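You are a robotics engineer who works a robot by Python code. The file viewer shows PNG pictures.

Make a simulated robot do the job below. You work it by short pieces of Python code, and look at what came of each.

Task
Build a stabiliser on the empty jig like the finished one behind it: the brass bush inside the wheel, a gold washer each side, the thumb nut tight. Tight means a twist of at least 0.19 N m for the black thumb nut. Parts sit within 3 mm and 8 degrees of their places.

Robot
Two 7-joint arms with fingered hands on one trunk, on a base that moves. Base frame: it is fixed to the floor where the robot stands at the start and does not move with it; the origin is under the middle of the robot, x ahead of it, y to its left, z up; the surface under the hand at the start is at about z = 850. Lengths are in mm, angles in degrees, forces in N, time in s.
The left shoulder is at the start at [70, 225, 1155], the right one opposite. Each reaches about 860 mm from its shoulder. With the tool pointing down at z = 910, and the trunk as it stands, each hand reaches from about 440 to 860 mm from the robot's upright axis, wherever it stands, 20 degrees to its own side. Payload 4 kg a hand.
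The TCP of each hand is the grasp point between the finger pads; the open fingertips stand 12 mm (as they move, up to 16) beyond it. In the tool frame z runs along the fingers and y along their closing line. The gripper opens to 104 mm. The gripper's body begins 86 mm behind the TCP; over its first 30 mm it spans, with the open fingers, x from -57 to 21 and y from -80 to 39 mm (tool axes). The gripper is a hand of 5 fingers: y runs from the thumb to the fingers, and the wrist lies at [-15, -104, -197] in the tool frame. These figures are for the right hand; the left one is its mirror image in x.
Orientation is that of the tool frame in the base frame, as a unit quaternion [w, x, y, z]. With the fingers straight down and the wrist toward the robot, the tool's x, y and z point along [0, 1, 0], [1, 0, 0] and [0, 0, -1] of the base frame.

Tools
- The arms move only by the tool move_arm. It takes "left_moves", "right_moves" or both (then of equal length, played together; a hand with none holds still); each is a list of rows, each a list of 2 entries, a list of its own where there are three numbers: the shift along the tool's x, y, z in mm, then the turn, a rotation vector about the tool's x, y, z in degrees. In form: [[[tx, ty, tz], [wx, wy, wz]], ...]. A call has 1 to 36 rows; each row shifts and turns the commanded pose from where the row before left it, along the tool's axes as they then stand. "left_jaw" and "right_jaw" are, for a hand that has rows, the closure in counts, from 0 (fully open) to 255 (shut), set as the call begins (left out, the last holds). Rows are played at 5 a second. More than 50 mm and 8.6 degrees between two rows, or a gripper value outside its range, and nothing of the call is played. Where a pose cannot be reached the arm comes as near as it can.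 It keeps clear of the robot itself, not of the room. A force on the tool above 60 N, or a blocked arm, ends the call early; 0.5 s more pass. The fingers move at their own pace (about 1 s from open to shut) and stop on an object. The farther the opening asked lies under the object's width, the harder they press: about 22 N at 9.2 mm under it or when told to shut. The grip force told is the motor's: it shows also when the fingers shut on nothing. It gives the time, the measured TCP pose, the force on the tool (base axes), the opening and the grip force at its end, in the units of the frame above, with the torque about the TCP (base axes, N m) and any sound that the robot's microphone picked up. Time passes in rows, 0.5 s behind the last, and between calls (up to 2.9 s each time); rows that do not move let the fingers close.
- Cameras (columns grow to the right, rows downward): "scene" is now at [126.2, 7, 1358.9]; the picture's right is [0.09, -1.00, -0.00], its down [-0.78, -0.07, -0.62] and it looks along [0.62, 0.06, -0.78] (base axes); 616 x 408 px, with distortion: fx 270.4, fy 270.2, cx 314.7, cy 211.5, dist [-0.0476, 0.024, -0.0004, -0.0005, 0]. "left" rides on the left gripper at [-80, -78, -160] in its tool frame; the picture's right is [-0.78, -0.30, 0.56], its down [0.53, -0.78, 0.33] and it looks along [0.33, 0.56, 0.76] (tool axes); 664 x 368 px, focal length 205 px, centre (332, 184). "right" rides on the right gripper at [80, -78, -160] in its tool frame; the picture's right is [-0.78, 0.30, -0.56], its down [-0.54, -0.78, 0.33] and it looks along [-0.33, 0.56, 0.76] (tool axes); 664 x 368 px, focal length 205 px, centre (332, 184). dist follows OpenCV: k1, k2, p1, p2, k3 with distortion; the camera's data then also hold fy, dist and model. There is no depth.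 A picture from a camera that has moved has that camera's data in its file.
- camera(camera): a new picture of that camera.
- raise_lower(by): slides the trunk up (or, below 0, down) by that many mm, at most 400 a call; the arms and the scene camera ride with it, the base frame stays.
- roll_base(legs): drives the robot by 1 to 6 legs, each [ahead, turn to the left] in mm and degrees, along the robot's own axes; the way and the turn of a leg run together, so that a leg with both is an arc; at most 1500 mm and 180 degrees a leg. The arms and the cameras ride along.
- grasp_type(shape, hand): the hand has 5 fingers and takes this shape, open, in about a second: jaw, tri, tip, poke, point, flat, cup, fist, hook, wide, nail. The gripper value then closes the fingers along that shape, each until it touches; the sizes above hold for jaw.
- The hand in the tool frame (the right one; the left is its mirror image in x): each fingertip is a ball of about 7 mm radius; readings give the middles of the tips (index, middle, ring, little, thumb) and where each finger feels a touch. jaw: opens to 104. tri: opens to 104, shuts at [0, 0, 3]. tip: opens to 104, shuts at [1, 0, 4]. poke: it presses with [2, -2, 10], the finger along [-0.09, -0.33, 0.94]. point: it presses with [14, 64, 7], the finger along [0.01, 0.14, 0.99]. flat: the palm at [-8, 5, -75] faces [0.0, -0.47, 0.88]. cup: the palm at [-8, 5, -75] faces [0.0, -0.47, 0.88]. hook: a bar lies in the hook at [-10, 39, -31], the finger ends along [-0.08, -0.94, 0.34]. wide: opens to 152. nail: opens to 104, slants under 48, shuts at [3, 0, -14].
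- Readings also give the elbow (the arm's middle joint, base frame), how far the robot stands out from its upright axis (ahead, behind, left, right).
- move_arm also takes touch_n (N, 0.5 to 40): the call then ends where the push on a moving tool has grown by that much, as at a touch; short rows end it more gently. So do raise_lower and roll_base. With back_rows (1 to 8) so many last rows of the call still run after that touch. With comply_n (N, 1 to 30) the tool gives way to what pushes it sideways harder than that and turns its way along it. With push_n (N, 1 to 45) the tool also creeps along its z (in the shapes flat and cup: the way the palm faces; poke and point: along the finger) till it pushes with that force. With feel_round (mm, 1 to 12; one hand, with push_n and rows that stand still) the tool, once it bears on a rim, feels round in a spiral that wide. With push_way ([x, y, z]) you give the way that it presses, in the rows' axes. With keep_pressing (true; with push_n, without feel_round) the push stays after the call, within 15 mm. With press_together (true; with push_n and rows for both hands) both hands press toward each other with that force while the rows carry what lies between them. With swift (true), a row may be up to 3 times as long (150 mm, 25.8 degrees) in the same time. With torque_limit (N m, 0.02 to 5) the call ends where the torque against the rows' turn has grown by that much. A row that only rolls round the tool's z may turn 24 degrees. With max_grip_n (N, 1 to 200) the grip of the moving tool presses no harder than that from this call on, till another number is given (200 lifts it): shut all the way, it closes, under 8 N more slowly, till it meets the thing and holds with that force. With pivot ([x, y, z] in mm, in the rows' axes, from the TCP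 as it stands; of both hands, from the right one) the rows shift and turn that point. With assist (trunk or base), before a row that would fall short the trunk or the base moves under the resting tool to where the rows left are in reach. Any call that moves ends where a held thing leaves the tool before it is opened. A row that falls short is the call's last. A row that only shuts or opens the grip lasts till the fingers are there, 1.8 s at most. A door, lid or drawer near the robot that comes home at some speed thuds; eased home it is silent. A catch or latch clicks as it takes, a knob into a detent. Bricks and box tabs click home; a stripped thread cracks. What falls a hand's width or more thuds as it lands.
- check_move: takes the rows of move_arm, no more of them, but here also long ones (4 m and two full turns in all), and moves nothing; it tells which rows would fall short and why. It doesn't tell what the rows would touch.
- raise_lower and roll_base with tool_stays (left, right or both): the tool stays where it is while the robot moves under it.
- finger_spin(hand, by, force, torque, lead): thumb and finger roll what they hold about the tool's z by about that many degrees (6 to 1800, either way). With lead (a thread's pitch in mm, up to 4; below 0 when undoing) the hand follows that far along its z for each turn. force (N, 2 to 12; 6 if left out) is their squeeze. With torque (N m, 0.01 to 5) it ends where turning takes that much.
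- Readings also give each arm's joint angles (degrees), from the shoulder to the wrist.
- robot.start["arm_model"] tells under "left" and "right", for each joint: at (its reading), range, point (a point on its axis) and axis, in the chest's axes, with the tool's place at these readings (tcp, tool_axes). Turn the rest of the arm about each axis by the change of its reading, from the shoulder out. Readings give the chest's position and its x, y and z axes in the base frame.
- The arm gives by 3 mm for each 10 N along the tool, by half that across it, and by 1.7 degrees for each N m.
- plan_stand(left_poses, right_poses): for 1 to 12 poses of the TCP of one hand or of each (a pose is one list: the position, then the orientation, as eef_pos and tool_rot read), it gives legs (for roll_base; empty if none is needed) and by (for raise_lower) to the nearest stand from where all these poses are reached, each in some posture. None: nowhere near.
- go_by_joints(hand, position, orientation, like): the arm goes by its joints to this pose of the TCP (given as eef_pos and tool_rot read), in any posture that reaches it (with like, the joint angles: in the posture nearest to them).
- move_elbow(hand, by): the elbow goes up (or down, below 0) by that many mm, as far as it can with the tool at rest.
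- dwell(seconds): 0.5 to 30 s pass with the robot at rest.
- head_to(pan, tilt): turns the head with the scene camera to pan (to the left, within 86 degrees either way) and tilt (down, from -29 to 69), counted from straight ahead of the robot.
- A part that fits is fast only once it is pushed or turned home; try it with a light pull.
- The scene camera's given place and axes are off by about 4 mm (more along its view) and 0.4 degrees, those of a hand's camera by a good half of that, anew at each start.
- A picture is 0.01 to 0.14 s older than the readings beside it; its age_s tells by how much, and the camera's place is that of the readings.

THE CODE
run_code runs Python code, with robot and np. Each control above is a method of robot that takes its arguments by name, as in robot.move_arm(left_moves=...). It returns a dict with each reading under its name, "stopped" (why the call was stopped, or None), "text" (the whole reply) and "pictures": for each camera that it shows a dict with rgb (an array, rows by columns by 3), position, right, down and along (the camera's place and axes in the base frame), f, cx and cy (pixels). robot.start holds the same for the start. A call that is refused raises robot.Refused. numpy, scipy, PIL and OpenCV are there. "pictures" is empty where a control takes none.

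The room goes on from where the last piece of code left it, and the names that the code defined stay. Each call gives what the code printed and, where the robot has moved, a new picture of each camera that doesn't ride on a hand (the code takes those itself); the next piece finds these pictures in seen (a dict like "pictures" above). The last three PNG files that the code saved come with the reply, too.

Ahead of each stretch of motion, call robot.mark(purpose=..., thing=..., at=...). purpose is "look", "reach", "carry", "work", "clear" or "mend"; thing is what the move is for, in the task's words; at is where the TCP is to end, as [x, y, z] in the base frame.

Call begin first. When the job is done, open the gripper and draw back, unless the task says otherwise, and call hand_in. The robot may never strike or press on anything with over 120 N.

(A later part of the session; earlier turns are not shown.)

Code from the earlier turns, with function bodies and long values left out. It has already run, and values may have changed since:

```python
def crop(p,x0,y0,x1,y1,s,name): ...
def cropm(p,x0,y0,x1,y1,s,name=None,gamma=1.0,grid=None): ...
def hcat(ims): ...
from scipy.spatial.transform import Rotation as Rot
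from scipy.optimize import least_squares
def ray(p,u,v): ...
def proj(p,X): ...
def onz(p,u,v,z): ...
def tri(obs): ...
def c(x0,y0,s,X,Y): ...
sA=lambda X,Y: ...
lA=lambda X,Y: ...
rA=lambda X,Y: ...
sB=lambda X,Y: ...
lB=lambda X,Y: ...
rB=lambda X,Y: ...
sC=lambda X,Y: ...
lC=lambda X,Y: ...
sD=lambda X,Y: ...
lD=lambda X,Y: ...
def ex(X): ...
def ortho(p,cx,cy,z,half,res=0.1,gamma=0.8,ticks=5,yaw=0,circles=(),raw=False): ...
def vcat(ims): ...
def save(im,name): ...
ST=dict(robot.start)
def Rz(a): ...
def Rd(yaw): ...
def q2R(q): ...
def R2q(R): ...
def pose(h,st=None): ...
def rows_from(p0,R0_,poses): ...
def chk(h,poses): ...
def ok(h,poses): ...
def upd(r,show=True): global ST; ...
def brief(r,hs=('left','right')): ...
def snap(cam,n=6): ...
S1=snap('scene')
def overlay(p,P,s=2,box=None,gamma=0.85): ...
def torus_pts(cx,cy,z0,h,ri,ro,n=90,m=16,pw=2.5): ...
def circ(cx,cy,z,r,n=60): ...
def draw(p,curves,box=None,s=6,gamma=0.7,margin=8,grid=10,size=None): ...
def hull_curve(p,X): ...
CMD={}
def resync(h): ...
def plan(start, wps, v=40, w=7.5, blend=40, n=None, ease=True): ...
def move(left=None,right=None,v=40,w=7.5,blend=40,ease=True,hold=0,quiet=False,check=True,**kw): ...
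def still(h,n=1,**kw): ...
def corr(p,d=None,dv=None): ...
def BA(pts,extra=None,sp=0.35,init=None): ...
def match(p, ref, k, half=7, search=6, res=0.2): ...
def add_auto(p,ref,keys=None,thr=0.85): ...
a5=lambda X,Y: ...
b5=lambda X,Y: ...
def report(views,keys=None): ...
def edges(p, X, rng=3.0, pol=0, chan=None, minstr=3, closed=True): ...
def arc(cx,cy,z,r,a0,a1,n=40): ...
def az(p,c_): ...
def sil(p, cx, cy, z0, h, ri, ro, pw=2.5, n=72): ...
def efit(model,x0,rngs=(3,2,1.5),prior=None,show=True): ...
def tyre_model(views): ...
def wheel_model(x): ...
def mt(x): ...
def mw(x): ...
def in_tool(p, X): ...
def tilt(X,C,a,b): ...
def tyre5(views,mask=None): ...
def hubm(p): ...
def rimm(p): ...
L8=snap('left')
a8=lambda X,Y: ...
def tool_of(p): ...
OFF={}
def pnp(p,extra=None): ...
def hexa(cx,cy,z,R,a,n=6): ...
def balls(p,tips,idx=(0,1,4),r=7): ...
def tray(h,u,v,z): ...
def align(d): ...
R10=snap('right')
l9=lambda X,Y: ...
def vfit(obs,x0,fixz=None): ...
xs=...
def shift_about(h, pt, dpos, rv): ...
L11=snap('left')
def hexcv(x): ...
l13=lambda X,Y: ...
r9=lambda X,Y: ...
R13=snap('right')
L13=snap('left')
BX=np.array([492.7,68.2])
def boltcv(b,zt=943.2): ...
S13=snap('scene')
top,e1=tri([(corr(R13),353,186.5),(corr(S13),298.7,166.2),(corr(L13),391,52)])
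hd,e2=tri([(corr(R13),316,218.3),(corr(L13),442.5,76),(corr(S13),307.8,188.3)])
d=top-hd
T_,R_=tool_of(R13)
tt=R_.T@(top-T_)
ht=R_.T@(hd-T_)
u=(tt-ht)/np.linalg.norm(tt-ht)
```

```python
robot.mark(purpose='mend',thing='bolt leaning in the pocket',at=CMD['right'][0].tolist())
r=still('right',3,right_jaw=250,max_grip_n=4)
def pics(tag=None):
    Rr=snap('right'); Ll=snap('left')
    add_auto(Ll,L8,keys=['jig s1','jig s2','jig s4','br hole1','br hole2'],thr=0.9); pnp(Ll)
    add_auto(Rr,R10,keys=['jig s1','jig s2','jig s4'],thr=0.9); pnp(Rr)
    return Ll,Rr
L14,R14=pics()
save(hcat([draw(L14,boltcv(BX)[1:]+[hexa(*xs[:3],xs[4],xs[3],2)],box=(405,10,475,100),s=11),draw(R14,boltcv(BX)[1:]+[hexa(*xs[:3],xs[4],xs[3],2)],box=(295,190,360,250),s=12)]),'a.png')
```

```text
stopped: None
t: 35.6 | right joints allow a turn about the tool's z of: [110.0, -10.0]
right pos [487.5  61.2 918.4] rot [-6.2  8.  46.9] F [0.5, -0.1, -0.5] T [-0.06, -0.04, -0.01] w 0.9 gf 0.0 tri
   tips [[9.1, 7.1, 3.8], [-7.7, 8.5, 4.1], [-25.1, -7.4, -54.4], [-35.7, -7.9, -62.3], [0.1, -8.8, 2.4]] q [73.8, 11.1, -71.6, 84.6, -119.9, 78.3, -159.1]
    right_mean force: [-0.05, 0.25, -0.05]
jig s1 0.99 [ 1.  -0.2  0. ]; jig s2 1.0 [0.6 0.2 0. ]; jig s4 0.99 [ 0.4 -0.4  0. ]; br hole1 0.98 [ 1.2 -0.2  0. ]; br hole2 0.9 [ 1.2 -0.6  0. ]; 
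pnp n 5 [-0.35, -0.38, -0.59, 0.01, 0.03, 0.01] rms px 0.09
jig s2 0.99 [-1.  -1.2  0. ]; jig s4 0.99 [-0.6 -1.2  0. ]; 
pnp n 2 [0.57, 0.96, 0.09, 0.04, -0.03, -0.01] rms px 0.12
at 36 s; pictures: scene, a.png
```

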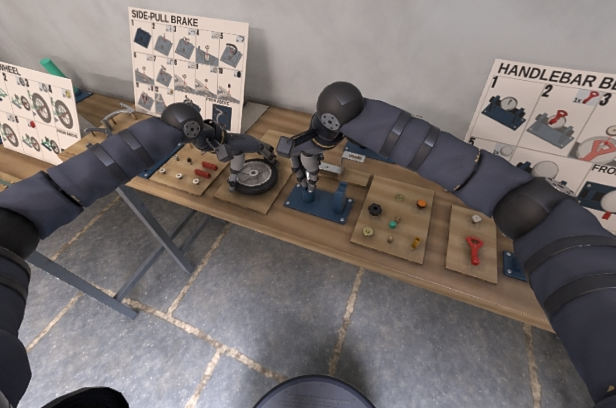

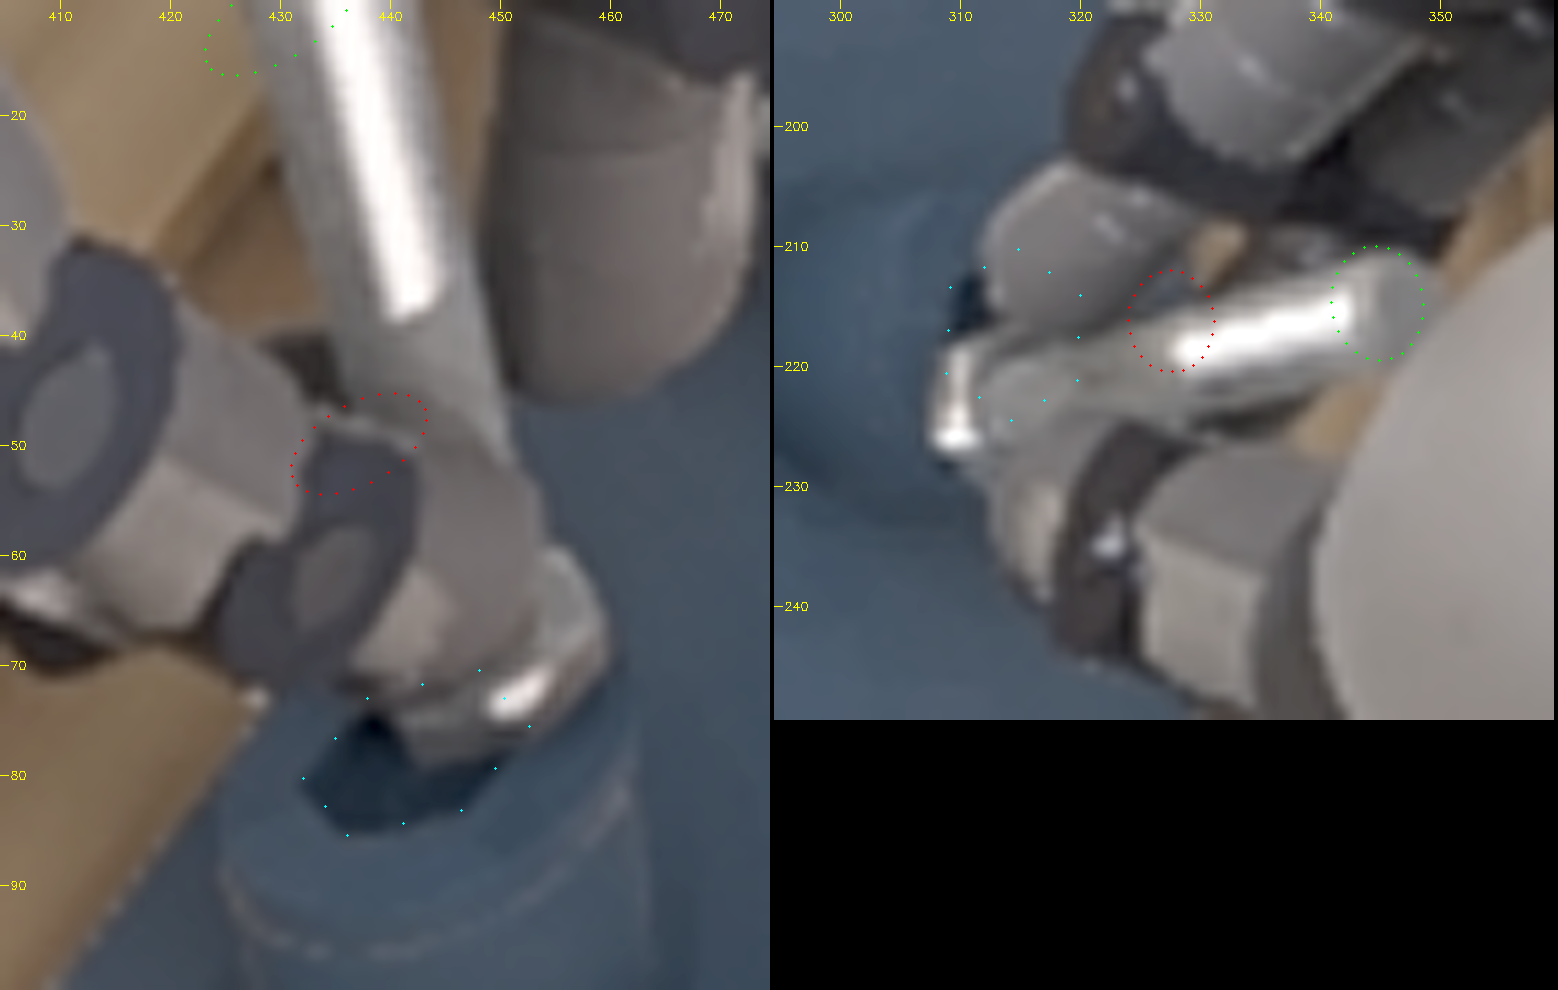

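```python
def bolt_fit(line_obs,vert_obs,top_obs,x0):
    # x: head bottom centre, tilt about x,y, yaw
    def geo(x):
        R=Rot.from_rotvec(np.radians([x[3],x[4],0])).as_matrix()@Rz(x[5]); return np.array(x[:3]),R
    def f(x):
        C,R=geo(x); r=[]
        for p,u,v in line_obs:
            a,b=proj(corr(p),[C,C+R[:,2]*60]); t=(b-a)/np.linalg.norm(b-a); w=np.array([u,v])-a; r.append(w[0]*t[1]-w[1]*t[0])
        for (p,u,v),lvl in vert_obs:
            d=proj(corr(p),C+hexa(0,0,lvl,7.5,0,1)@R.T)-[u,v]; r+=list(d[np.linalg.norm(d,axis=1).argmin()])
        for p,u,v in top_obs: r+=list(proj(corr(p),C+R[:,2]*60.8)[0]-[u,v])
        return np.array(r)
    s=least_squares(f,x0); C,R=geo(s.x); print(np.round(s.x,2).tolist(),np.round(s.fun,1))
    return s.x,C,R
def bolt_cv(C,R): return [C+hexa(0,0,0,7.5,0,4)@R.T,C+hexa(0,0,5.4,7.5,0,4)@R.T,C+circ(0,0,60.8,4,24)@R.T,C+circ(0,0,35,4,24)@R.T]
l11=lambda X,Y:(L14,)+c(405,10,11,X,Y); r12=lambda X,Y:(R14,)+c(295,190,12,X-774,Y)
xb3,C3,R3=bolt_fit([l11(335,5),l11(410,330),r12(1180,350)],[(l11(422,769),0),(l11(528,742),0),(l11(608,668),0),(l11(560,548),5.4),(r12(930,440),0),(r12(938,345),0)],[r12(1388,300)],[489,63,888,0,0,14])
T_,R_=tool_of(R14); ht=R_.T@(C3-T_); u=R_.T@R3[:,2]; print('tool',ht,u*100)
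for i in (0,1,4):
    w=np.array(ST['right_fingertips'][i])-ht; print('along',w@u,'off',w-(w@u)*u,np.linalg.norm(w-(w@u)*u))
save(hcat([draw(L14,bolt_cv(C3,R3),box=(405,0,475,100),s=10),draw(R14,bolt_cv(C3,R3),box=(295,190,360,250),s=12)]),'a.png')
```

```text
[489.04, 62.85, 888.41, -5.86, 0.62, 6.14] [ 0.1  0.   0.4 -0.6  0.2  0.1  1.  -0.  -0.5 -0.2 -0.7 -0.5 -0.3 -0.4  0.5  0.2 -0.2]
tool [ 0.9  4.8 28.8] [  1.8  -8.6 -99.6]
along 24.859625976504446 off [ 7.8  4.4 -0.2] 8.96186982512157
along 24.14185688684734 off [-9.   5.8 -0.7] 10.69960411063406
along 27.464277730982804 off [ -1.3 -11.3   1. ] 11.36587407458822
at 36 s; pictures: a.png
```

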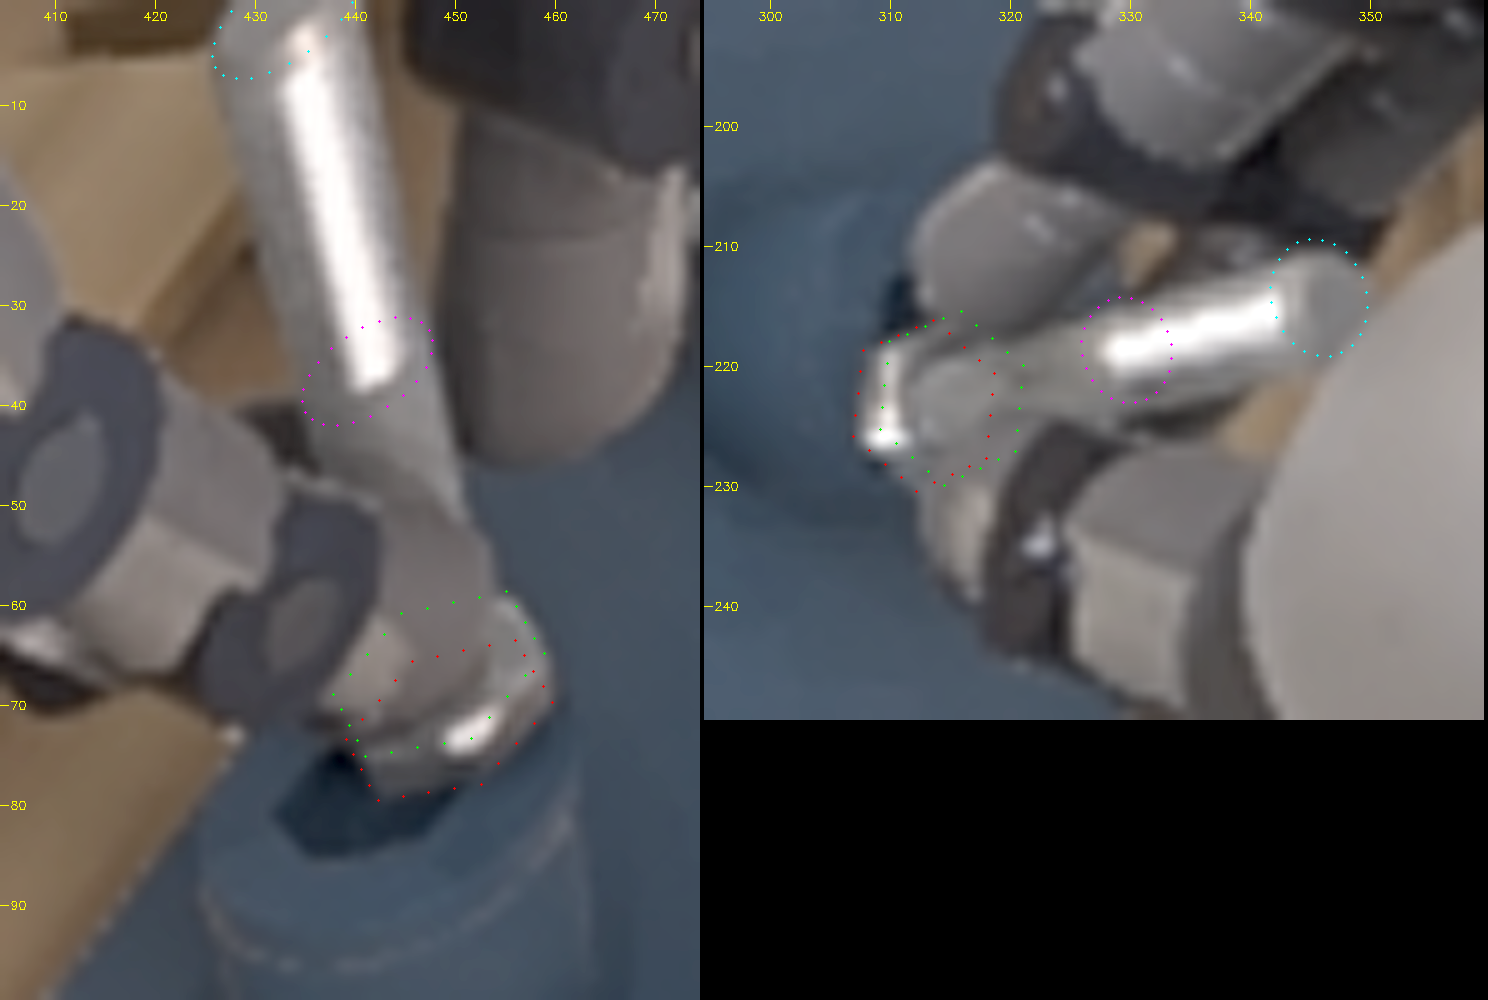

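```python
p0,Rr=CMD['right']
lean=R3[:2,2]*25; dxy=-lean*1.22; print(lean,dxy)
move(right=[(p0+[dxy[0],dxy[1],0],Rr)],v=1.1,ease=False,hold=1)
L15,R15=pics()
Cs=np.array([489.0,62.85,887.9]); Rs=Rz(6)
save(hcat([draw(L15,bolt_cv(Cs,Rs),box=(410,0,480,100),s=10),draw(R15,bolt_cv(Cs,Rs),box=(295,190,360,250),s=12)]),'a.png')
```

```text
[0.3 2.6] [-0.3 -3.1]
stopped: None
t: 36.9 | right joints allow a turn about the tool's z of: [110.0, -10.0]
right pos [486.9  57.8 918.1] rot [-6.2  8.  46.9] F [-0.2, 0.4, 1.2] T [-0.01, 0.0, 0.01] w 1.1 gf 0.1 tri
   tips [[9.1, 7.1, 3.8], [-7.7, 8.5, 4.1], [-25.1, -7.4, -54.4], [-35.7, -7.9, -62.3], [0.1, -8.8, 2.4]] q [73.7, 11.6, -71.5, 85.2, -119.8, 78.4, -159.0]
   meas-cmd [-2.1 -1.  -0.7]
jig s1 0.99 [ 2.2 -0.6  0. ]; jig s2 1.0 [ 2.  -0.2  0. ]; jig s4 1.0 [ 2.  -0.4  0. ]; br hole1 0.99 [1.6 0.  0. ]; 
pnp n 4 [-1.87, 0.2, -0.04, 0.01, 0.01, -0.01] rms px 0.15
jig s1 0.94 [-1. -2.  0.]; jig s2 0.99 [-0.8 -2.   0. ]; jig s4 0.99 [-0.4 -1.6  0. ]; 
pnp n 3 [0.29, 1.63, 0.56, 0.04, -0.03, -0.0] rms px 0.1
at 37 s; pictures: scene, a.png
```

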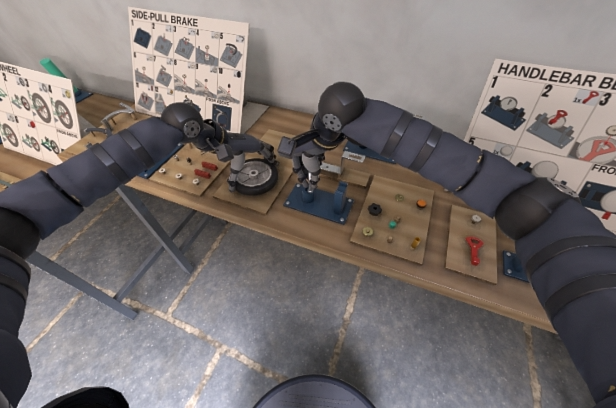

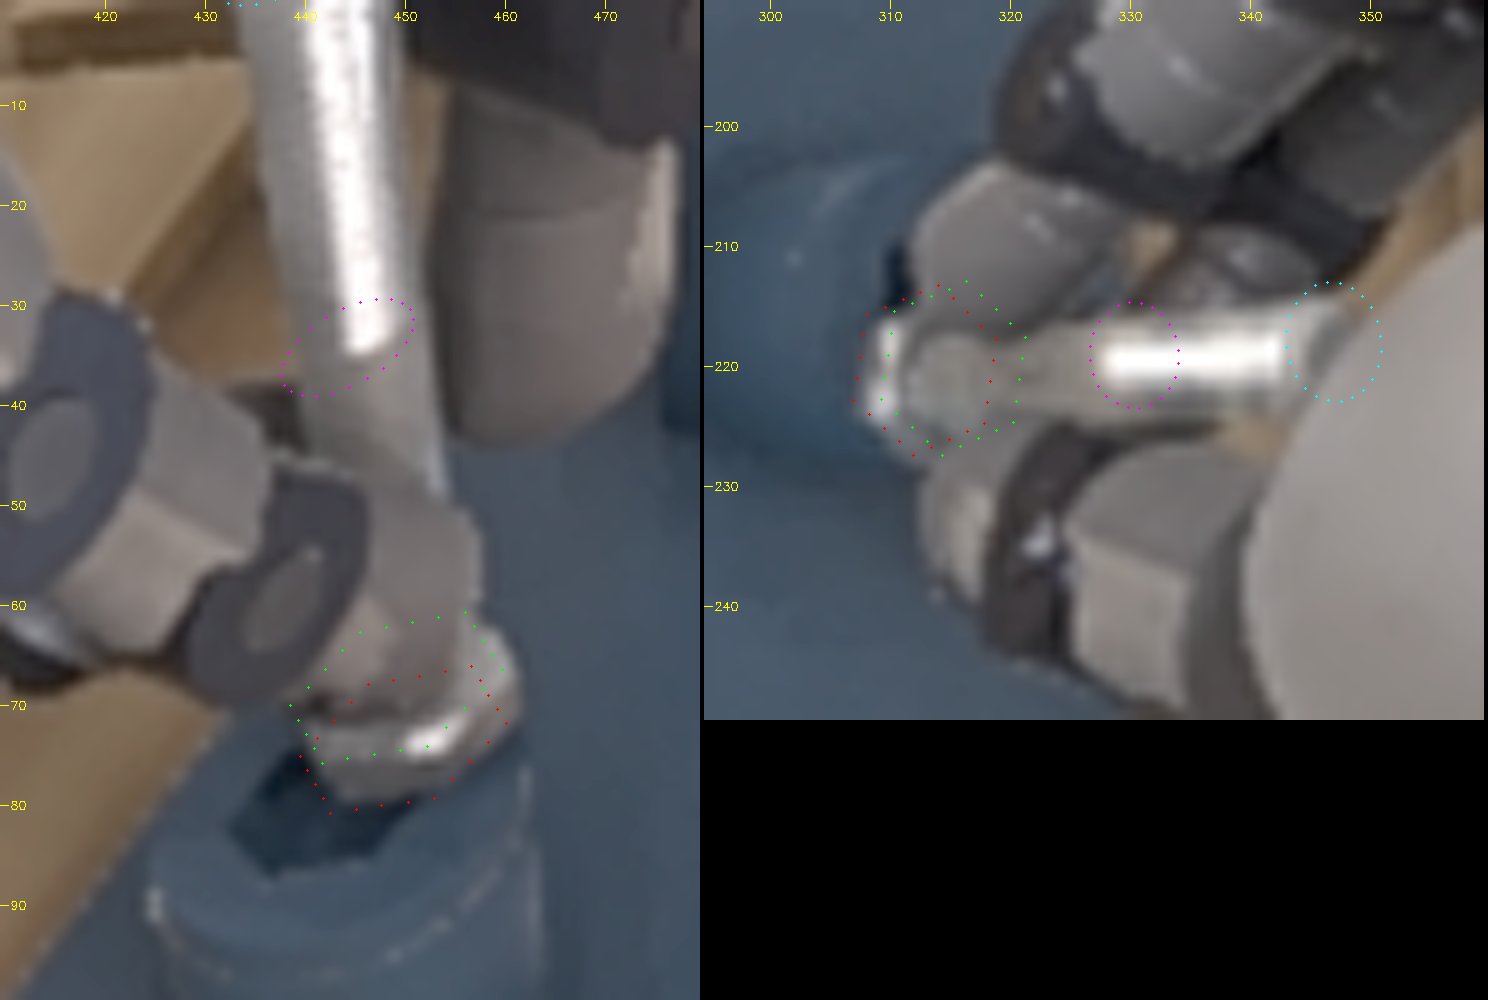

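```python
r=still('right',2,right_jaw=190)
L16,R16=pics()
save(hcat([draw(L16,bolt_cv(Cs,Rs)[2:],box=(410,0,480,100),s=10),draw(R16,bolt_cv(Cs,Rs)[2:],box=(295,190,360,250),s=12)]),'a.png')
```

```text
stopped: None
t: 38.0 | right joints allow a turn about the tool's z of: [110.0, -10.0]
right pos [486.9  57.9 918.1] rot [-6.2  8.  46.9] F [0.1, -0.1, -0.1] T [0.01, 0.01, -0.02] w 23.8 gf 0.1 tri
   tips [[7.9, 20.3, 3.7], [-8.1, 19.8, 4.5], [-25.1, -7.4, -54.4], [-35.7, -7.9, -62.3], [-0.4, -20.8, 3.1]] q [73.7, 11.6, -71.5, 85.2, -119.8, 78.4, -159.0]
    right_mean force: [-0.21, 0.08, 0.09]
jig s1 0.99 [ 2.  -0.4  0. ]; jig s2 0.99 [2. 0. 0.]; jig s4 0.99 [1.8 0.  0. ]; br hole1 1.0 [1.4 0.  0. ]; 
pnp n 4 [-1.81, 0.1, 0.06, -0.0, 0.02, 0.01] rms px 0.15
jig s2 0.98 [-1.  -1.8  0. ]; jig s4 0.99 [-0.6 -1.6  0. ]; 
pnp n 2 [0.53, 1.44, 0.22, 0.04, -0.03, -0.0] rms px 0.12
at 38 s; pictures: scene, a.png
```

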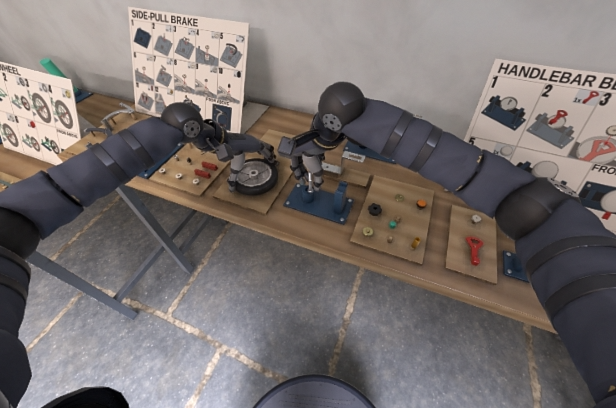

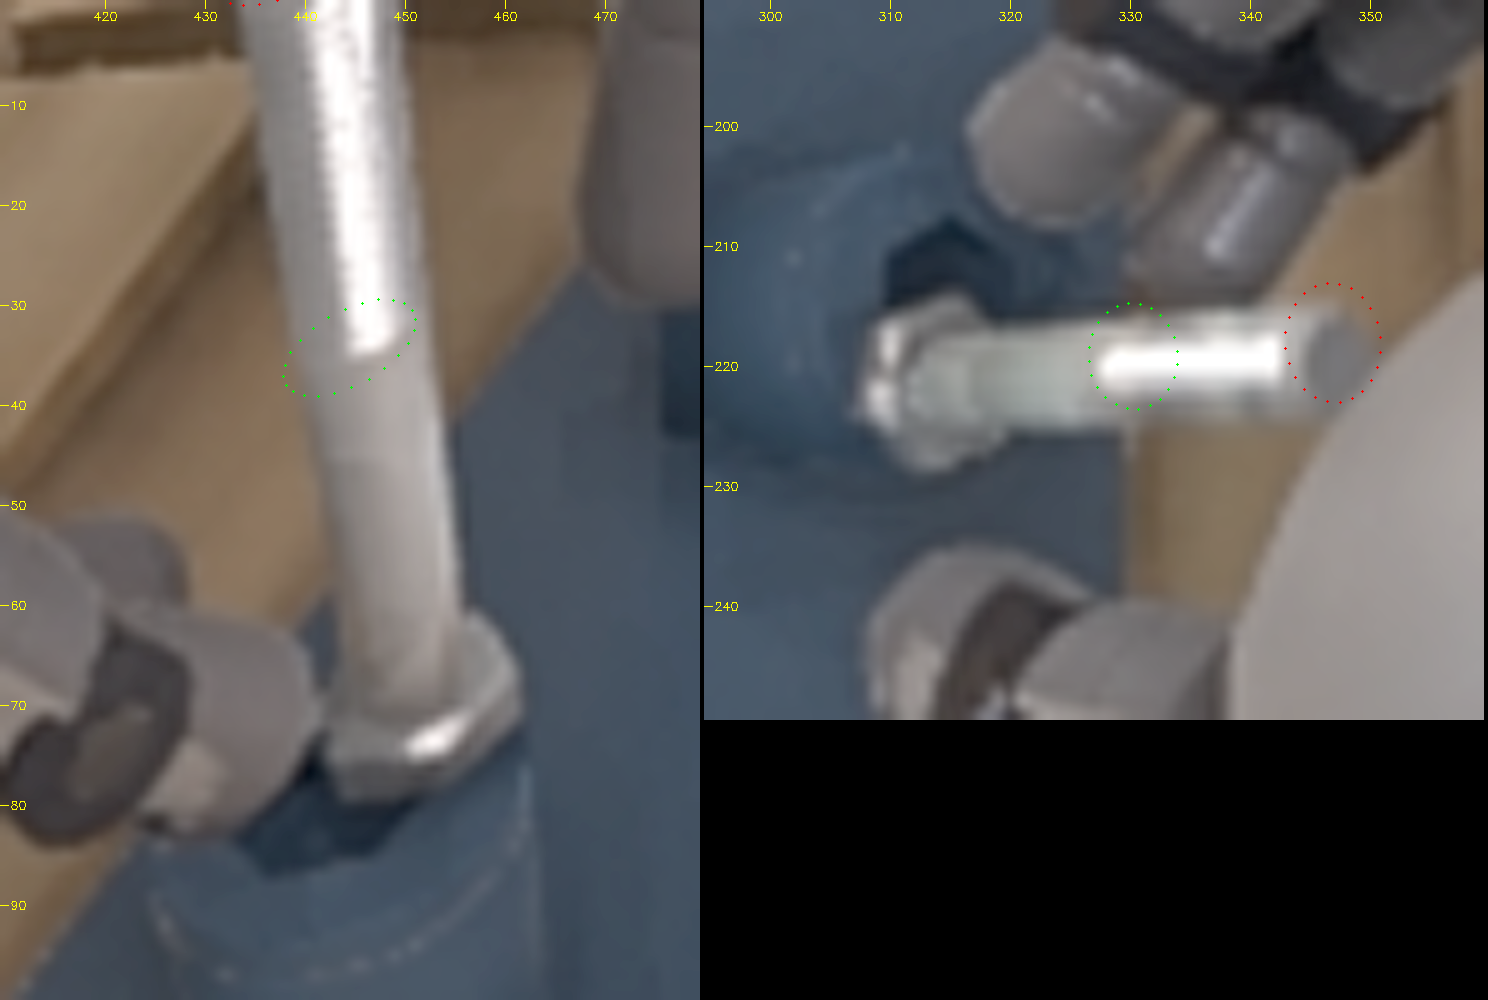

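```python
l10=lambda X,Y:(L16,)+c(410,0,10,X,Y); r12=lambda X,Y:(R16,)+c(295,190,12,X-704,Y)
xb4,C4,R4=bolt_fit([l10(322,5),l10(395,540),r12(1100,372)],[(l10(343,800),0),(l10(445,785),0),(l10(522,707),0),(l10(470,612),5.4),(r12(862,412),0),(r12(872,328),0),(r12(925,472),0)],[r12(1343,358)],[489,62,888,0,0,10])
OFF['right']=tool_of(R16)[0]-CMD['right'][0]; print(OFF)
p0,Rr=CMD['right']
B4=C4+R4[:,2]*35
YB=42
g=np.array([B4[0],B4[1],972])-Rd(YB)@np.array([1,0,0])-OFF['right']
robot.mark(purpose='mend',thing='bolt (regrip with a pinch)',at=[g[0],g[1],928])
move(right=[(p0+[0,0,42],Rr),(g,Rd(YB))],v=16,w=5,blend=4)
r=upd(robot.grasp_type(shape='tip',hand='right')); brief(r,['right'])
L17,R17=pics()
save(hcat([draw(L17,bolt_cv(C4,R4),box=(410,0,480,100),s=8),draw(R17,bolt_cv(C4,R4),box=(270,140,400,310),s=5)]),'a.png')
```

```text
[488.74, 62.05, 888.3, 0.44, -0.23, 8.63] [-0.2 -1.   0.  -0.1  0.2  0.2 -0.1 -0.6  0.1  0.1 -1.3 -0.6  0.2 -0.6 -0.  -0.6 -0.5 -0.6  0.4]
{'right': array([-1. ,  1.5, -1.5])}
stopped: None
t: 39.7 | right joints allow a turn about the tool's z of: [130.0, -10.0]
right pos [489.8  59.  972.5] rot [-0.2  0.1 41.7] F [0.7, 0.0, -0.7] T [-0.01, 0.0, 0.01] w 23.8 gf 0.1 tri
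   tips [[7.9, 20.3, 3.7], [-8.1, 19.8, 4.5], [-25.1, -7.4, -54.4], [-35.7, -7.9, -62.3], [-0.4, -20.8, 3.1]] q [75.1, 16.0, -67.6, 93.7, -122.3, 76.5, -150.1]
   meas-cmd [-0.5 -0.6 -1. ]
t: 40.6
right pos [489.6  59.3 972.5] rot [ 0.   0.3 42.1] F [0.3, 0.2, -0.6] T [-0.01, -0.02, 0.03] w 102.8 gf 0.0 tip
   tips [[1.2, 58.5, 2.6], [-9.5, -2.4, -44.7], [-25.1, -7.4, -54.4], [-35.7, -7.9, -62.3], [0.5, -58.1, 3.0]] q [75.1, 16.0, -67.6, 93.6, -122.2, 76.5, -150.2]
jig s1 0.99 [ 2.  -0.4  0. ]; jig s2 0.99 [1.8 0.  0. ]; jig s4 1.0 [1.8 0.  0. ]; br hole1 0.99 [1.4 0.  0. ]; 
pnp n 4 [-1.71, 0.12, 0.08, -0.0, 0.02, -0.0] rms px 0.13
jig s1 0.99 [ 1.6 -0.4  0. ]; jig s2 0.99 [0.8 0.4 0. ]; jig s4 0.99 [ 1.  -0.4  0. ]; 
pnp n 3 [-0.56, 0.08, -0.52, 0.01, 0.04, -0.0] rms px 0.21
at 41 s; pictures: scene, a.png
```

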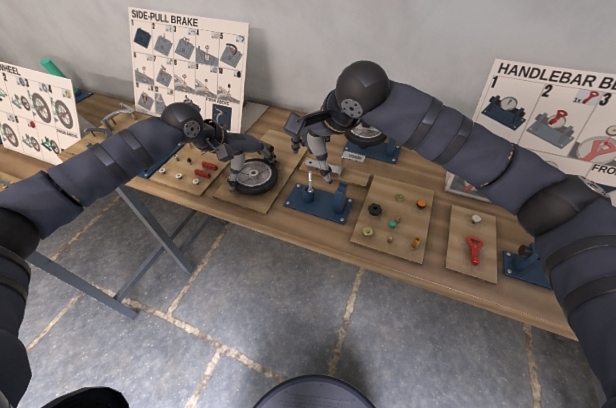

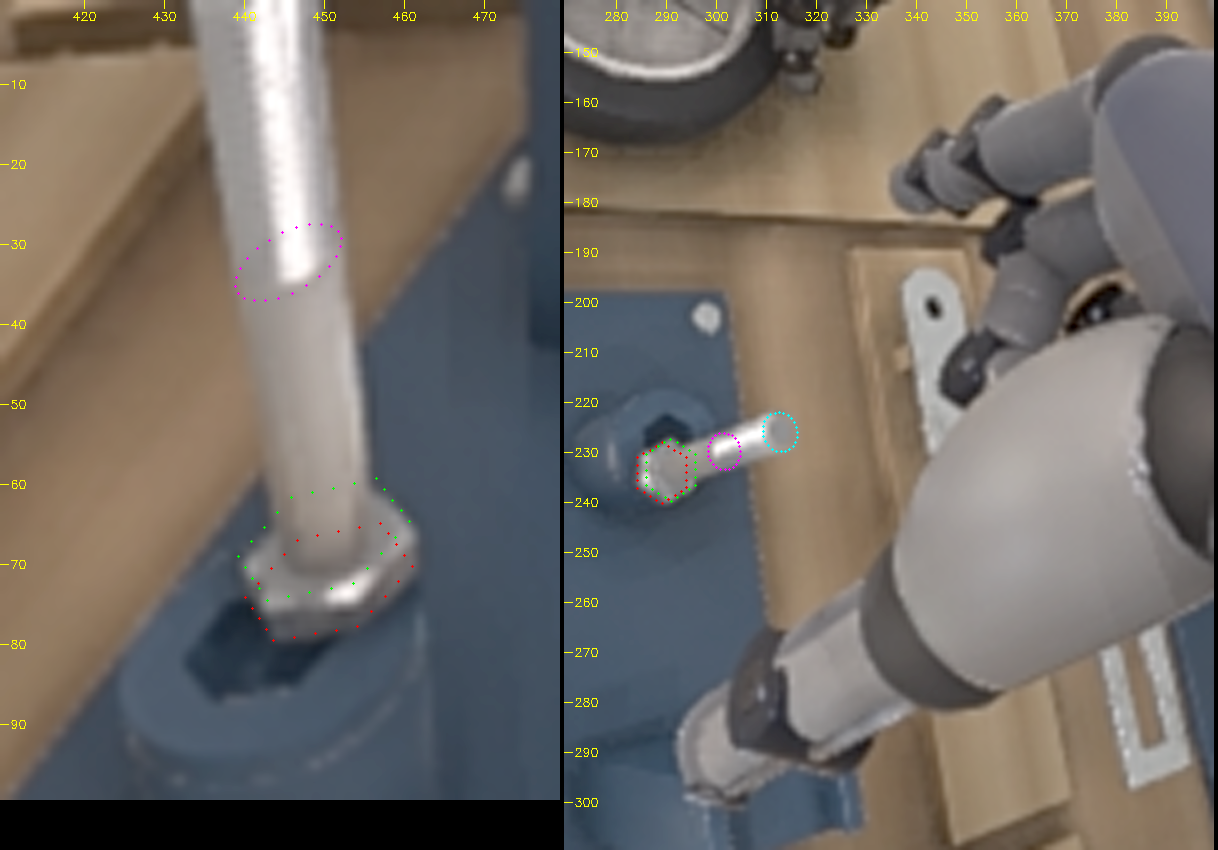

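```python
OFF['right']=tool_of(R17)[0]-CMD['right'][0]; print(OFF)
g=np.array([B4[0],B4[1],928])-Rd(YB)@np.array([0.8,0,0])-OFF['right']
move(right=[(g,Rd(YB))],v=12,right_jaw=205)
L18,R18=pics()
print('bolt in tool',in_tool(R18,[B4[0],B4[1],924.5]))
save(hcat([draw(L18,bolt_cv(C4,R4),box=(410,0,480,100),s=8),draw(R18,bolt_cv(C4,R4)+balls(R18,ST['right_fingertips'],(0,4)),box=(295,190,360,255),s=12)]),'a.png')
```

```text
{'right': array([-0.5,  0.5, -0.5])}
stopped: None
t: 42.3 | right joints allow a turn about the tool's z of: [130.0, -20.0]
right pos [487.8  60.  928.2] rot [ 0.   0.3 42.1] F [-0.3, -0.7, 0.3] T [-0.03, 0.02, 0.02] w 25.0 gf 1.6 tip
   tips [[1.5, 16.0, 3.3], [-8.2, -4.1, -47.9], [-25.4, -6.0, -56.7], [-35.7, -7.9, -62.3], [-0.4, -19.8, 2.3]] q [70.1, 16.4, -69.4, 93.8, -126.7, 72.9, -150.2]
   meas-cmd [-1.8 -0.7 -0.3]
jig s1 0.99 [ 2.  -0.4  0. ]; jig s2 0.99 [1.8 0.  0. ]; jig s4 1.0 [ 2.  -0.2  0. ]; br hole1 0.98 [1.4 0.2 0. ]; br hole2 0.9 [1.6 0.  0. ]; 
pnp n 5 [-1.78, 0.18, 0.14, 0.01, 0.01, -0.03] rms px 0.13
jig s1 0.99 [-1.2  0.   0. ]; jig s2 0.98 [-1.  0.  0.]; jig s4 0.99 [-0.8  0.6  0. ]; 
pnp n 3 [0.45, -0.17, 0.71, -0.01, -0.03, 0.0] rms px 0.07
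bolt in tool [0.2 0.9 3.3]
at 42 s; pictures: scene, a.png
```

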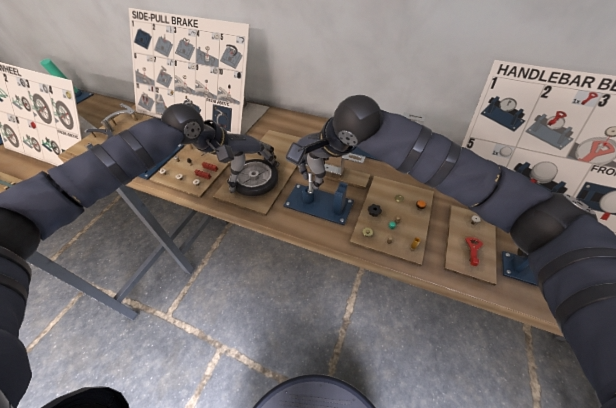

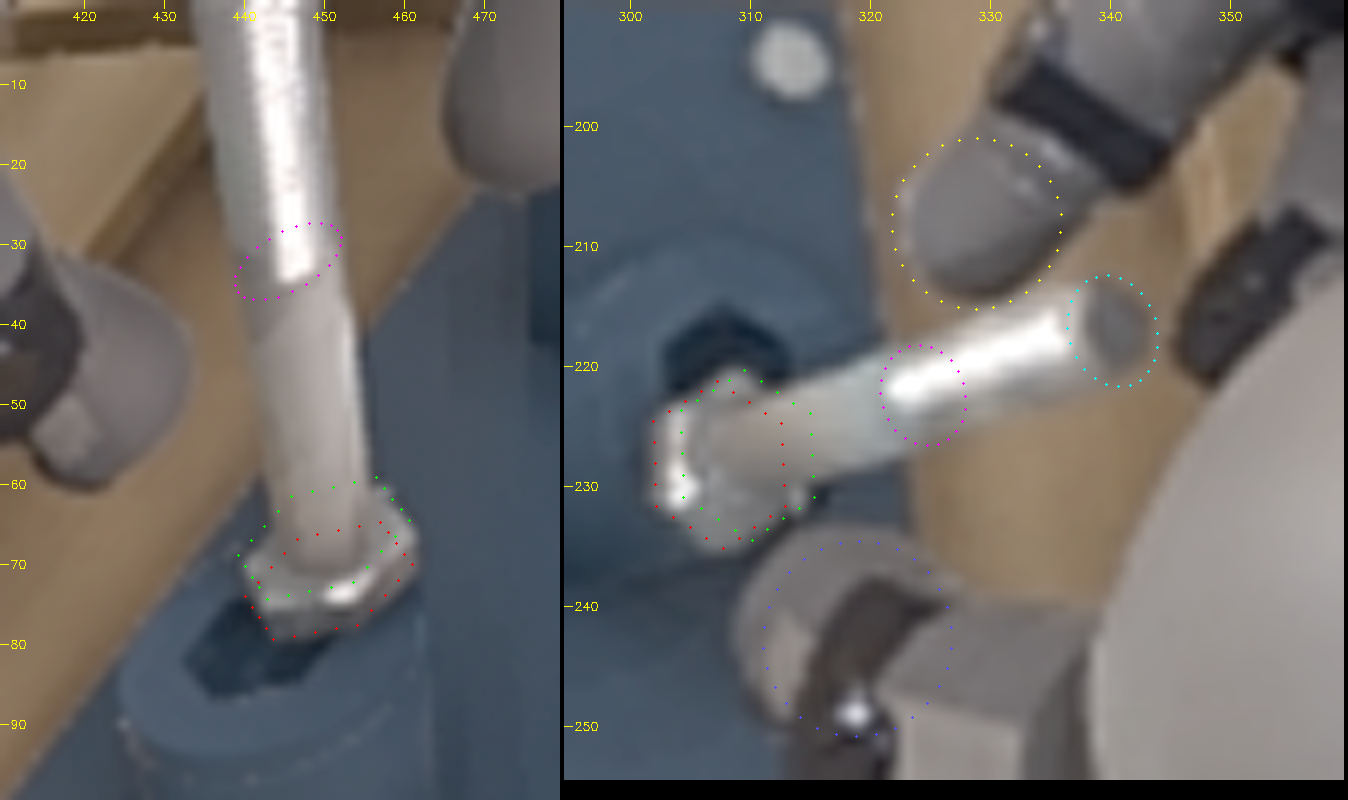

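```python
r=still('right',2,right_jaw=255,max_grip_n=12)
L19,R19=pics()
save(hcat([draw(L19,bolt_cv(C4,R4),box=(410,0,480,100),s=8),draw(R19,bolt_cv(C4,R4),box=(295,190,360,255),s=12)]),'a.png')
if ST['right_grip_force']>6 and ST['right_grip_width']>2:
    p0,Rr=CMD['right']
    move(right=[(p0+[0,0,3.5],Rr),(p0+[3.9,6.1,4.5],Rz(4)@Rr)],v=3,w=3,ease=False,blend=0)
    L20,R20=pics()
    Ce=np.array([492.65,68.15,892.6]); Re=Rz(13)
    save(hcat([draw(L20,bolt_cv(Ce,Re),box=(400,0,470,100),s=10),draw(R20,bolt_cv(Ce,Re),box=(295,190,360,255),s=12)]),'b.png')
```

```text
stopped: None
t: 44.2 | right joints allow a turn about the tool's z of: [130.0, -20.0]
right pos [488.3  60.6 927.9] rot [ 0.   0.3 42.1] F [-0.8, 0.5, -1.2] T [-0.06, 0.01, -0.02] w 2.5 gf 11.7 tip
   tips [[1.1, 6.7, 3.5], [-8.8, -4.4, -54.7], [-24.6, -6.8, -63.8], [-36.5, -7.6, -68.3], [0.2, -11.3, 3.2]] q [70.2, 16.4, -69.4, 93.6, -126.7, 72.9, -150.3]
    right_mean force: [0.08, 0.02, 0.21]
    right_touch: [[0.8, 1.8, 3.7], -, -, -, [-0.2, -5.7, 2.7]]
jig s1 0.99 [-1.  -0.4  0. ]; jig s2 1.0 [-1.   0.2  0. ]; jig s4 0.99 [-1.2  0.4  0. ]; br hole1 0.98 [-1.4  0.   0. ]; br hole2 0.91 [-1.4  0.   0. ]; 
pnp n 5 [0.78, 0.06, 0.22, -0.01, -0.01, 0.08] rms px 0.13
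jig s1 0.99 [-0.2  0.6  0. ]; jig s2 0.98 [-0.6  0.6  0. ]; jig s4 0.99 [-0.2  0.6  0. ]; 
pnp n 3 [0.21, -0.45, 0.08, -0.02, -0.01, -0.02] rms px 0.11
stopped: None
t: 45.5 | right joints allow a turn about the tool's z of: [130.0, -10.0]
right pos [490.9  66.9 934.1] rot [-0.2  0.2 46.2] F [0.0, 0.1, -0.5] T [-0.01, 0.01, 0.03] w 2.5 gf 12.4 tip
   tips [[1.1, 6.7, 3.5], [-7.6, -3.9, -57.3], [-25.3, -5.2, -64.5], [-37.4, -5.8, -69.7], [0.2, -11.3, 3.2]] q [71.1, 15.4, -69.2, 91.1, -123.4, 71.4, -155.7]
    right_touch: [[1.4, 1.8, 3.2], -, -, -, [0.3, -4.5, 2.9]]
   meas-cmd [-2.6  0.1  1.1]
jig s1 0.99 [-0.8 -0.4  0. ]; jig s2 1.0 [-1.  0.  0.]; jig s4 1.0 [-1.2  0.2  0. ]; br hole1 0.98 [-1.2 -0.2  0. ]; br hole2 0.9 [-1.4 -0.2  0. ]; 
pnp n 5 [0.78, 0.12, 0.1, -0.01, -0.01, 0.08] rms px 0.1
jig s1 0.99 [-0.4 -1.   0. ]; jig s2 0.99 [-0.4 -0.8  0. ]; jig s4 0.99 [-0.4 -0.8  0. ]; 
pnp n 3 [0.28, 0.66, 0.05, 0.03, -0.02, 0.02] rms px 0.05
at 46 s; pictures: scene, a.png, b.png
```

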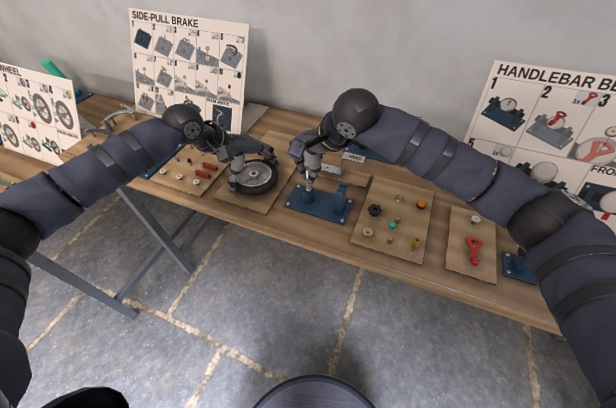

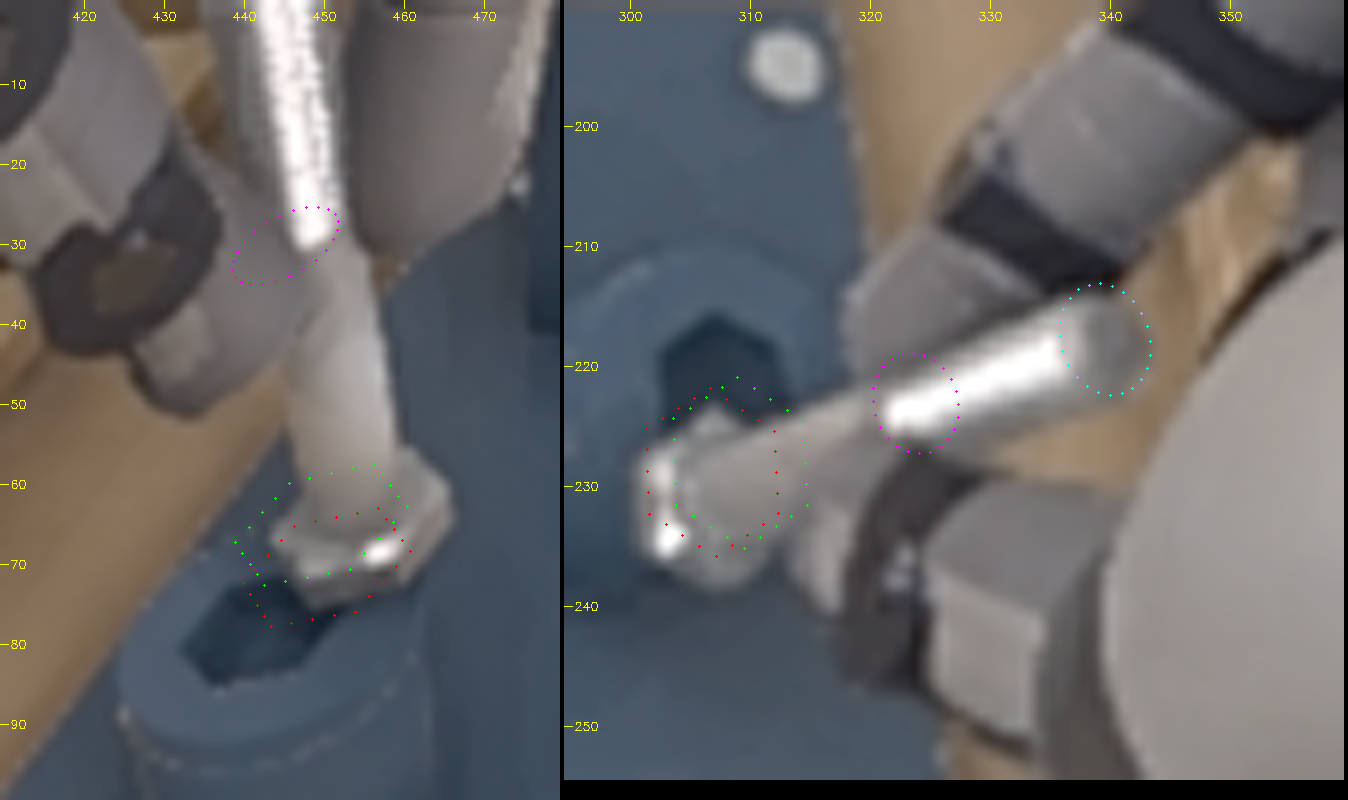

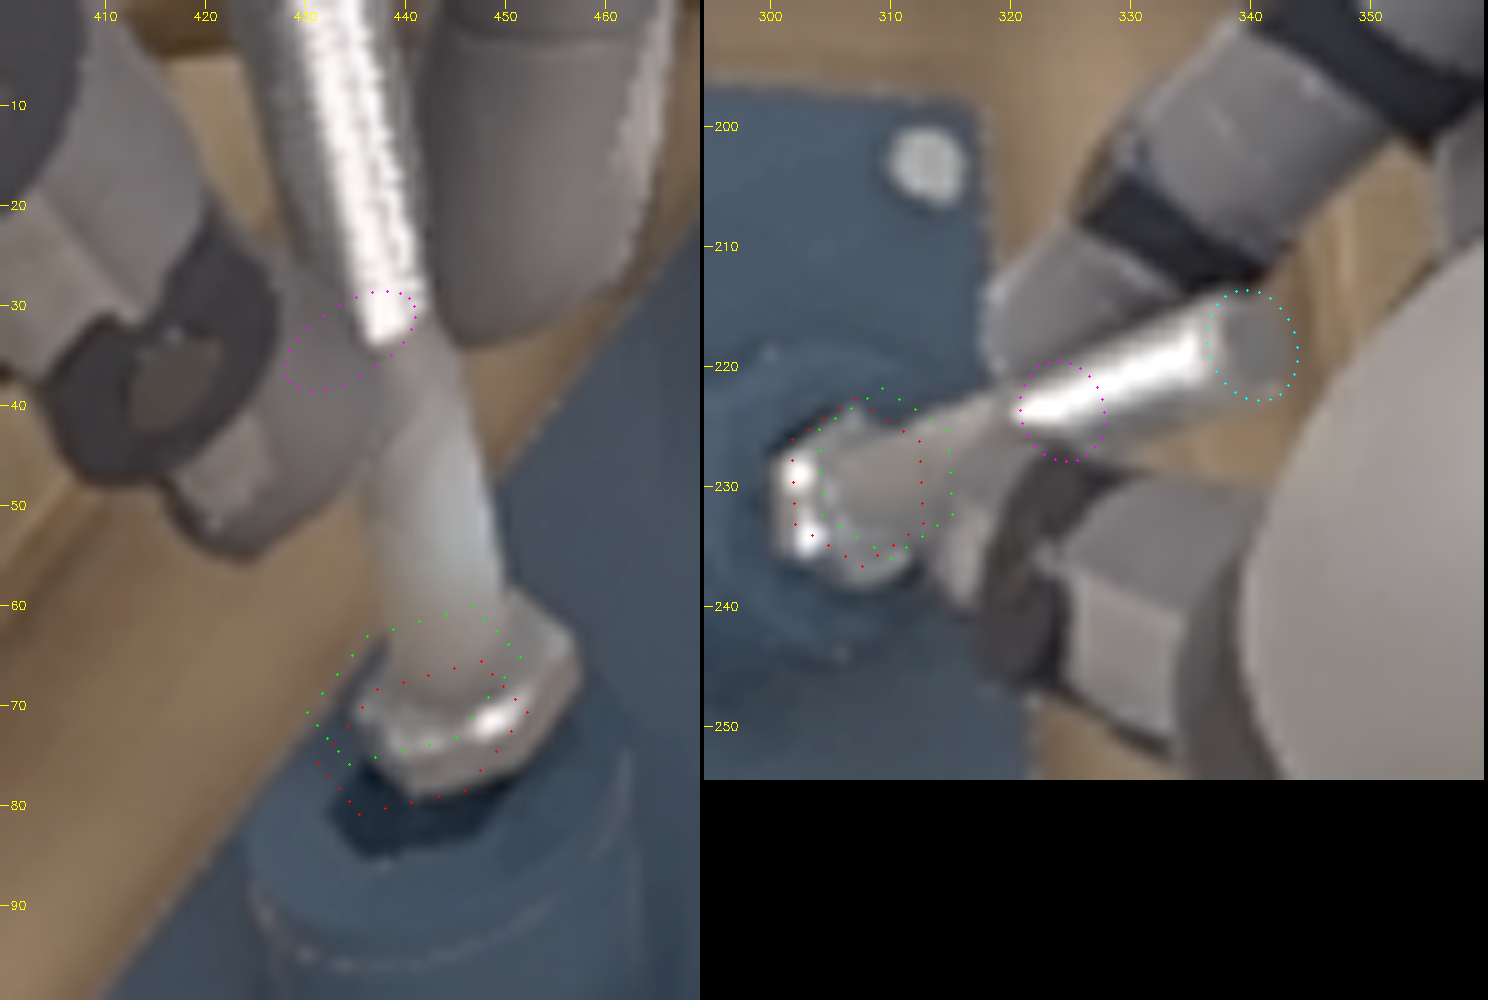

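```python
l10=lambda X,Y:(L20,)+c(400,0,10,X,Y); r12=lambda X,Y:(R20,)+c(295,190,12,X-704,Y)
xb5,C5,R5=bolt_fit([l10(315,5),l10(437,570),l10(354,200),r12(1080,400)],[(l10(405,798),0),(l10(522,772),0),(l10(583,678),0),(l10(572,632),5.4),(l10(522,588),5.4),(l10(350,705),5.4),(r12(770,458),0),(r12(772,548),0),(r12(855,398),5.4),(r12(860,590),0)],[r12(1252,340)],[490,66,892,-3,0,14])
save(hcat([draw(L20,bolt_cv(C5,R5),box=(400,0,470,100),s=10),draw(R20,bolt_cv(C5,R5),box=(295,190,360,255),s=12)]),'a.png')
```

```text
[489.22, 67.48, 893.54, -1.09, 2.07, 15.84] [-0.3 -0.1  0.1  0.3  0.6  0.1 -0.2 -0.5 -0.5  0.6 -0.3 -0.3 -0.7 -0.5  0.  -0.5 -0.5  0.1  0.  -0.2 -0.   0.4 -1.5 -0.5 -0.6  0.1]
at 46 s; pictures: a.png
```

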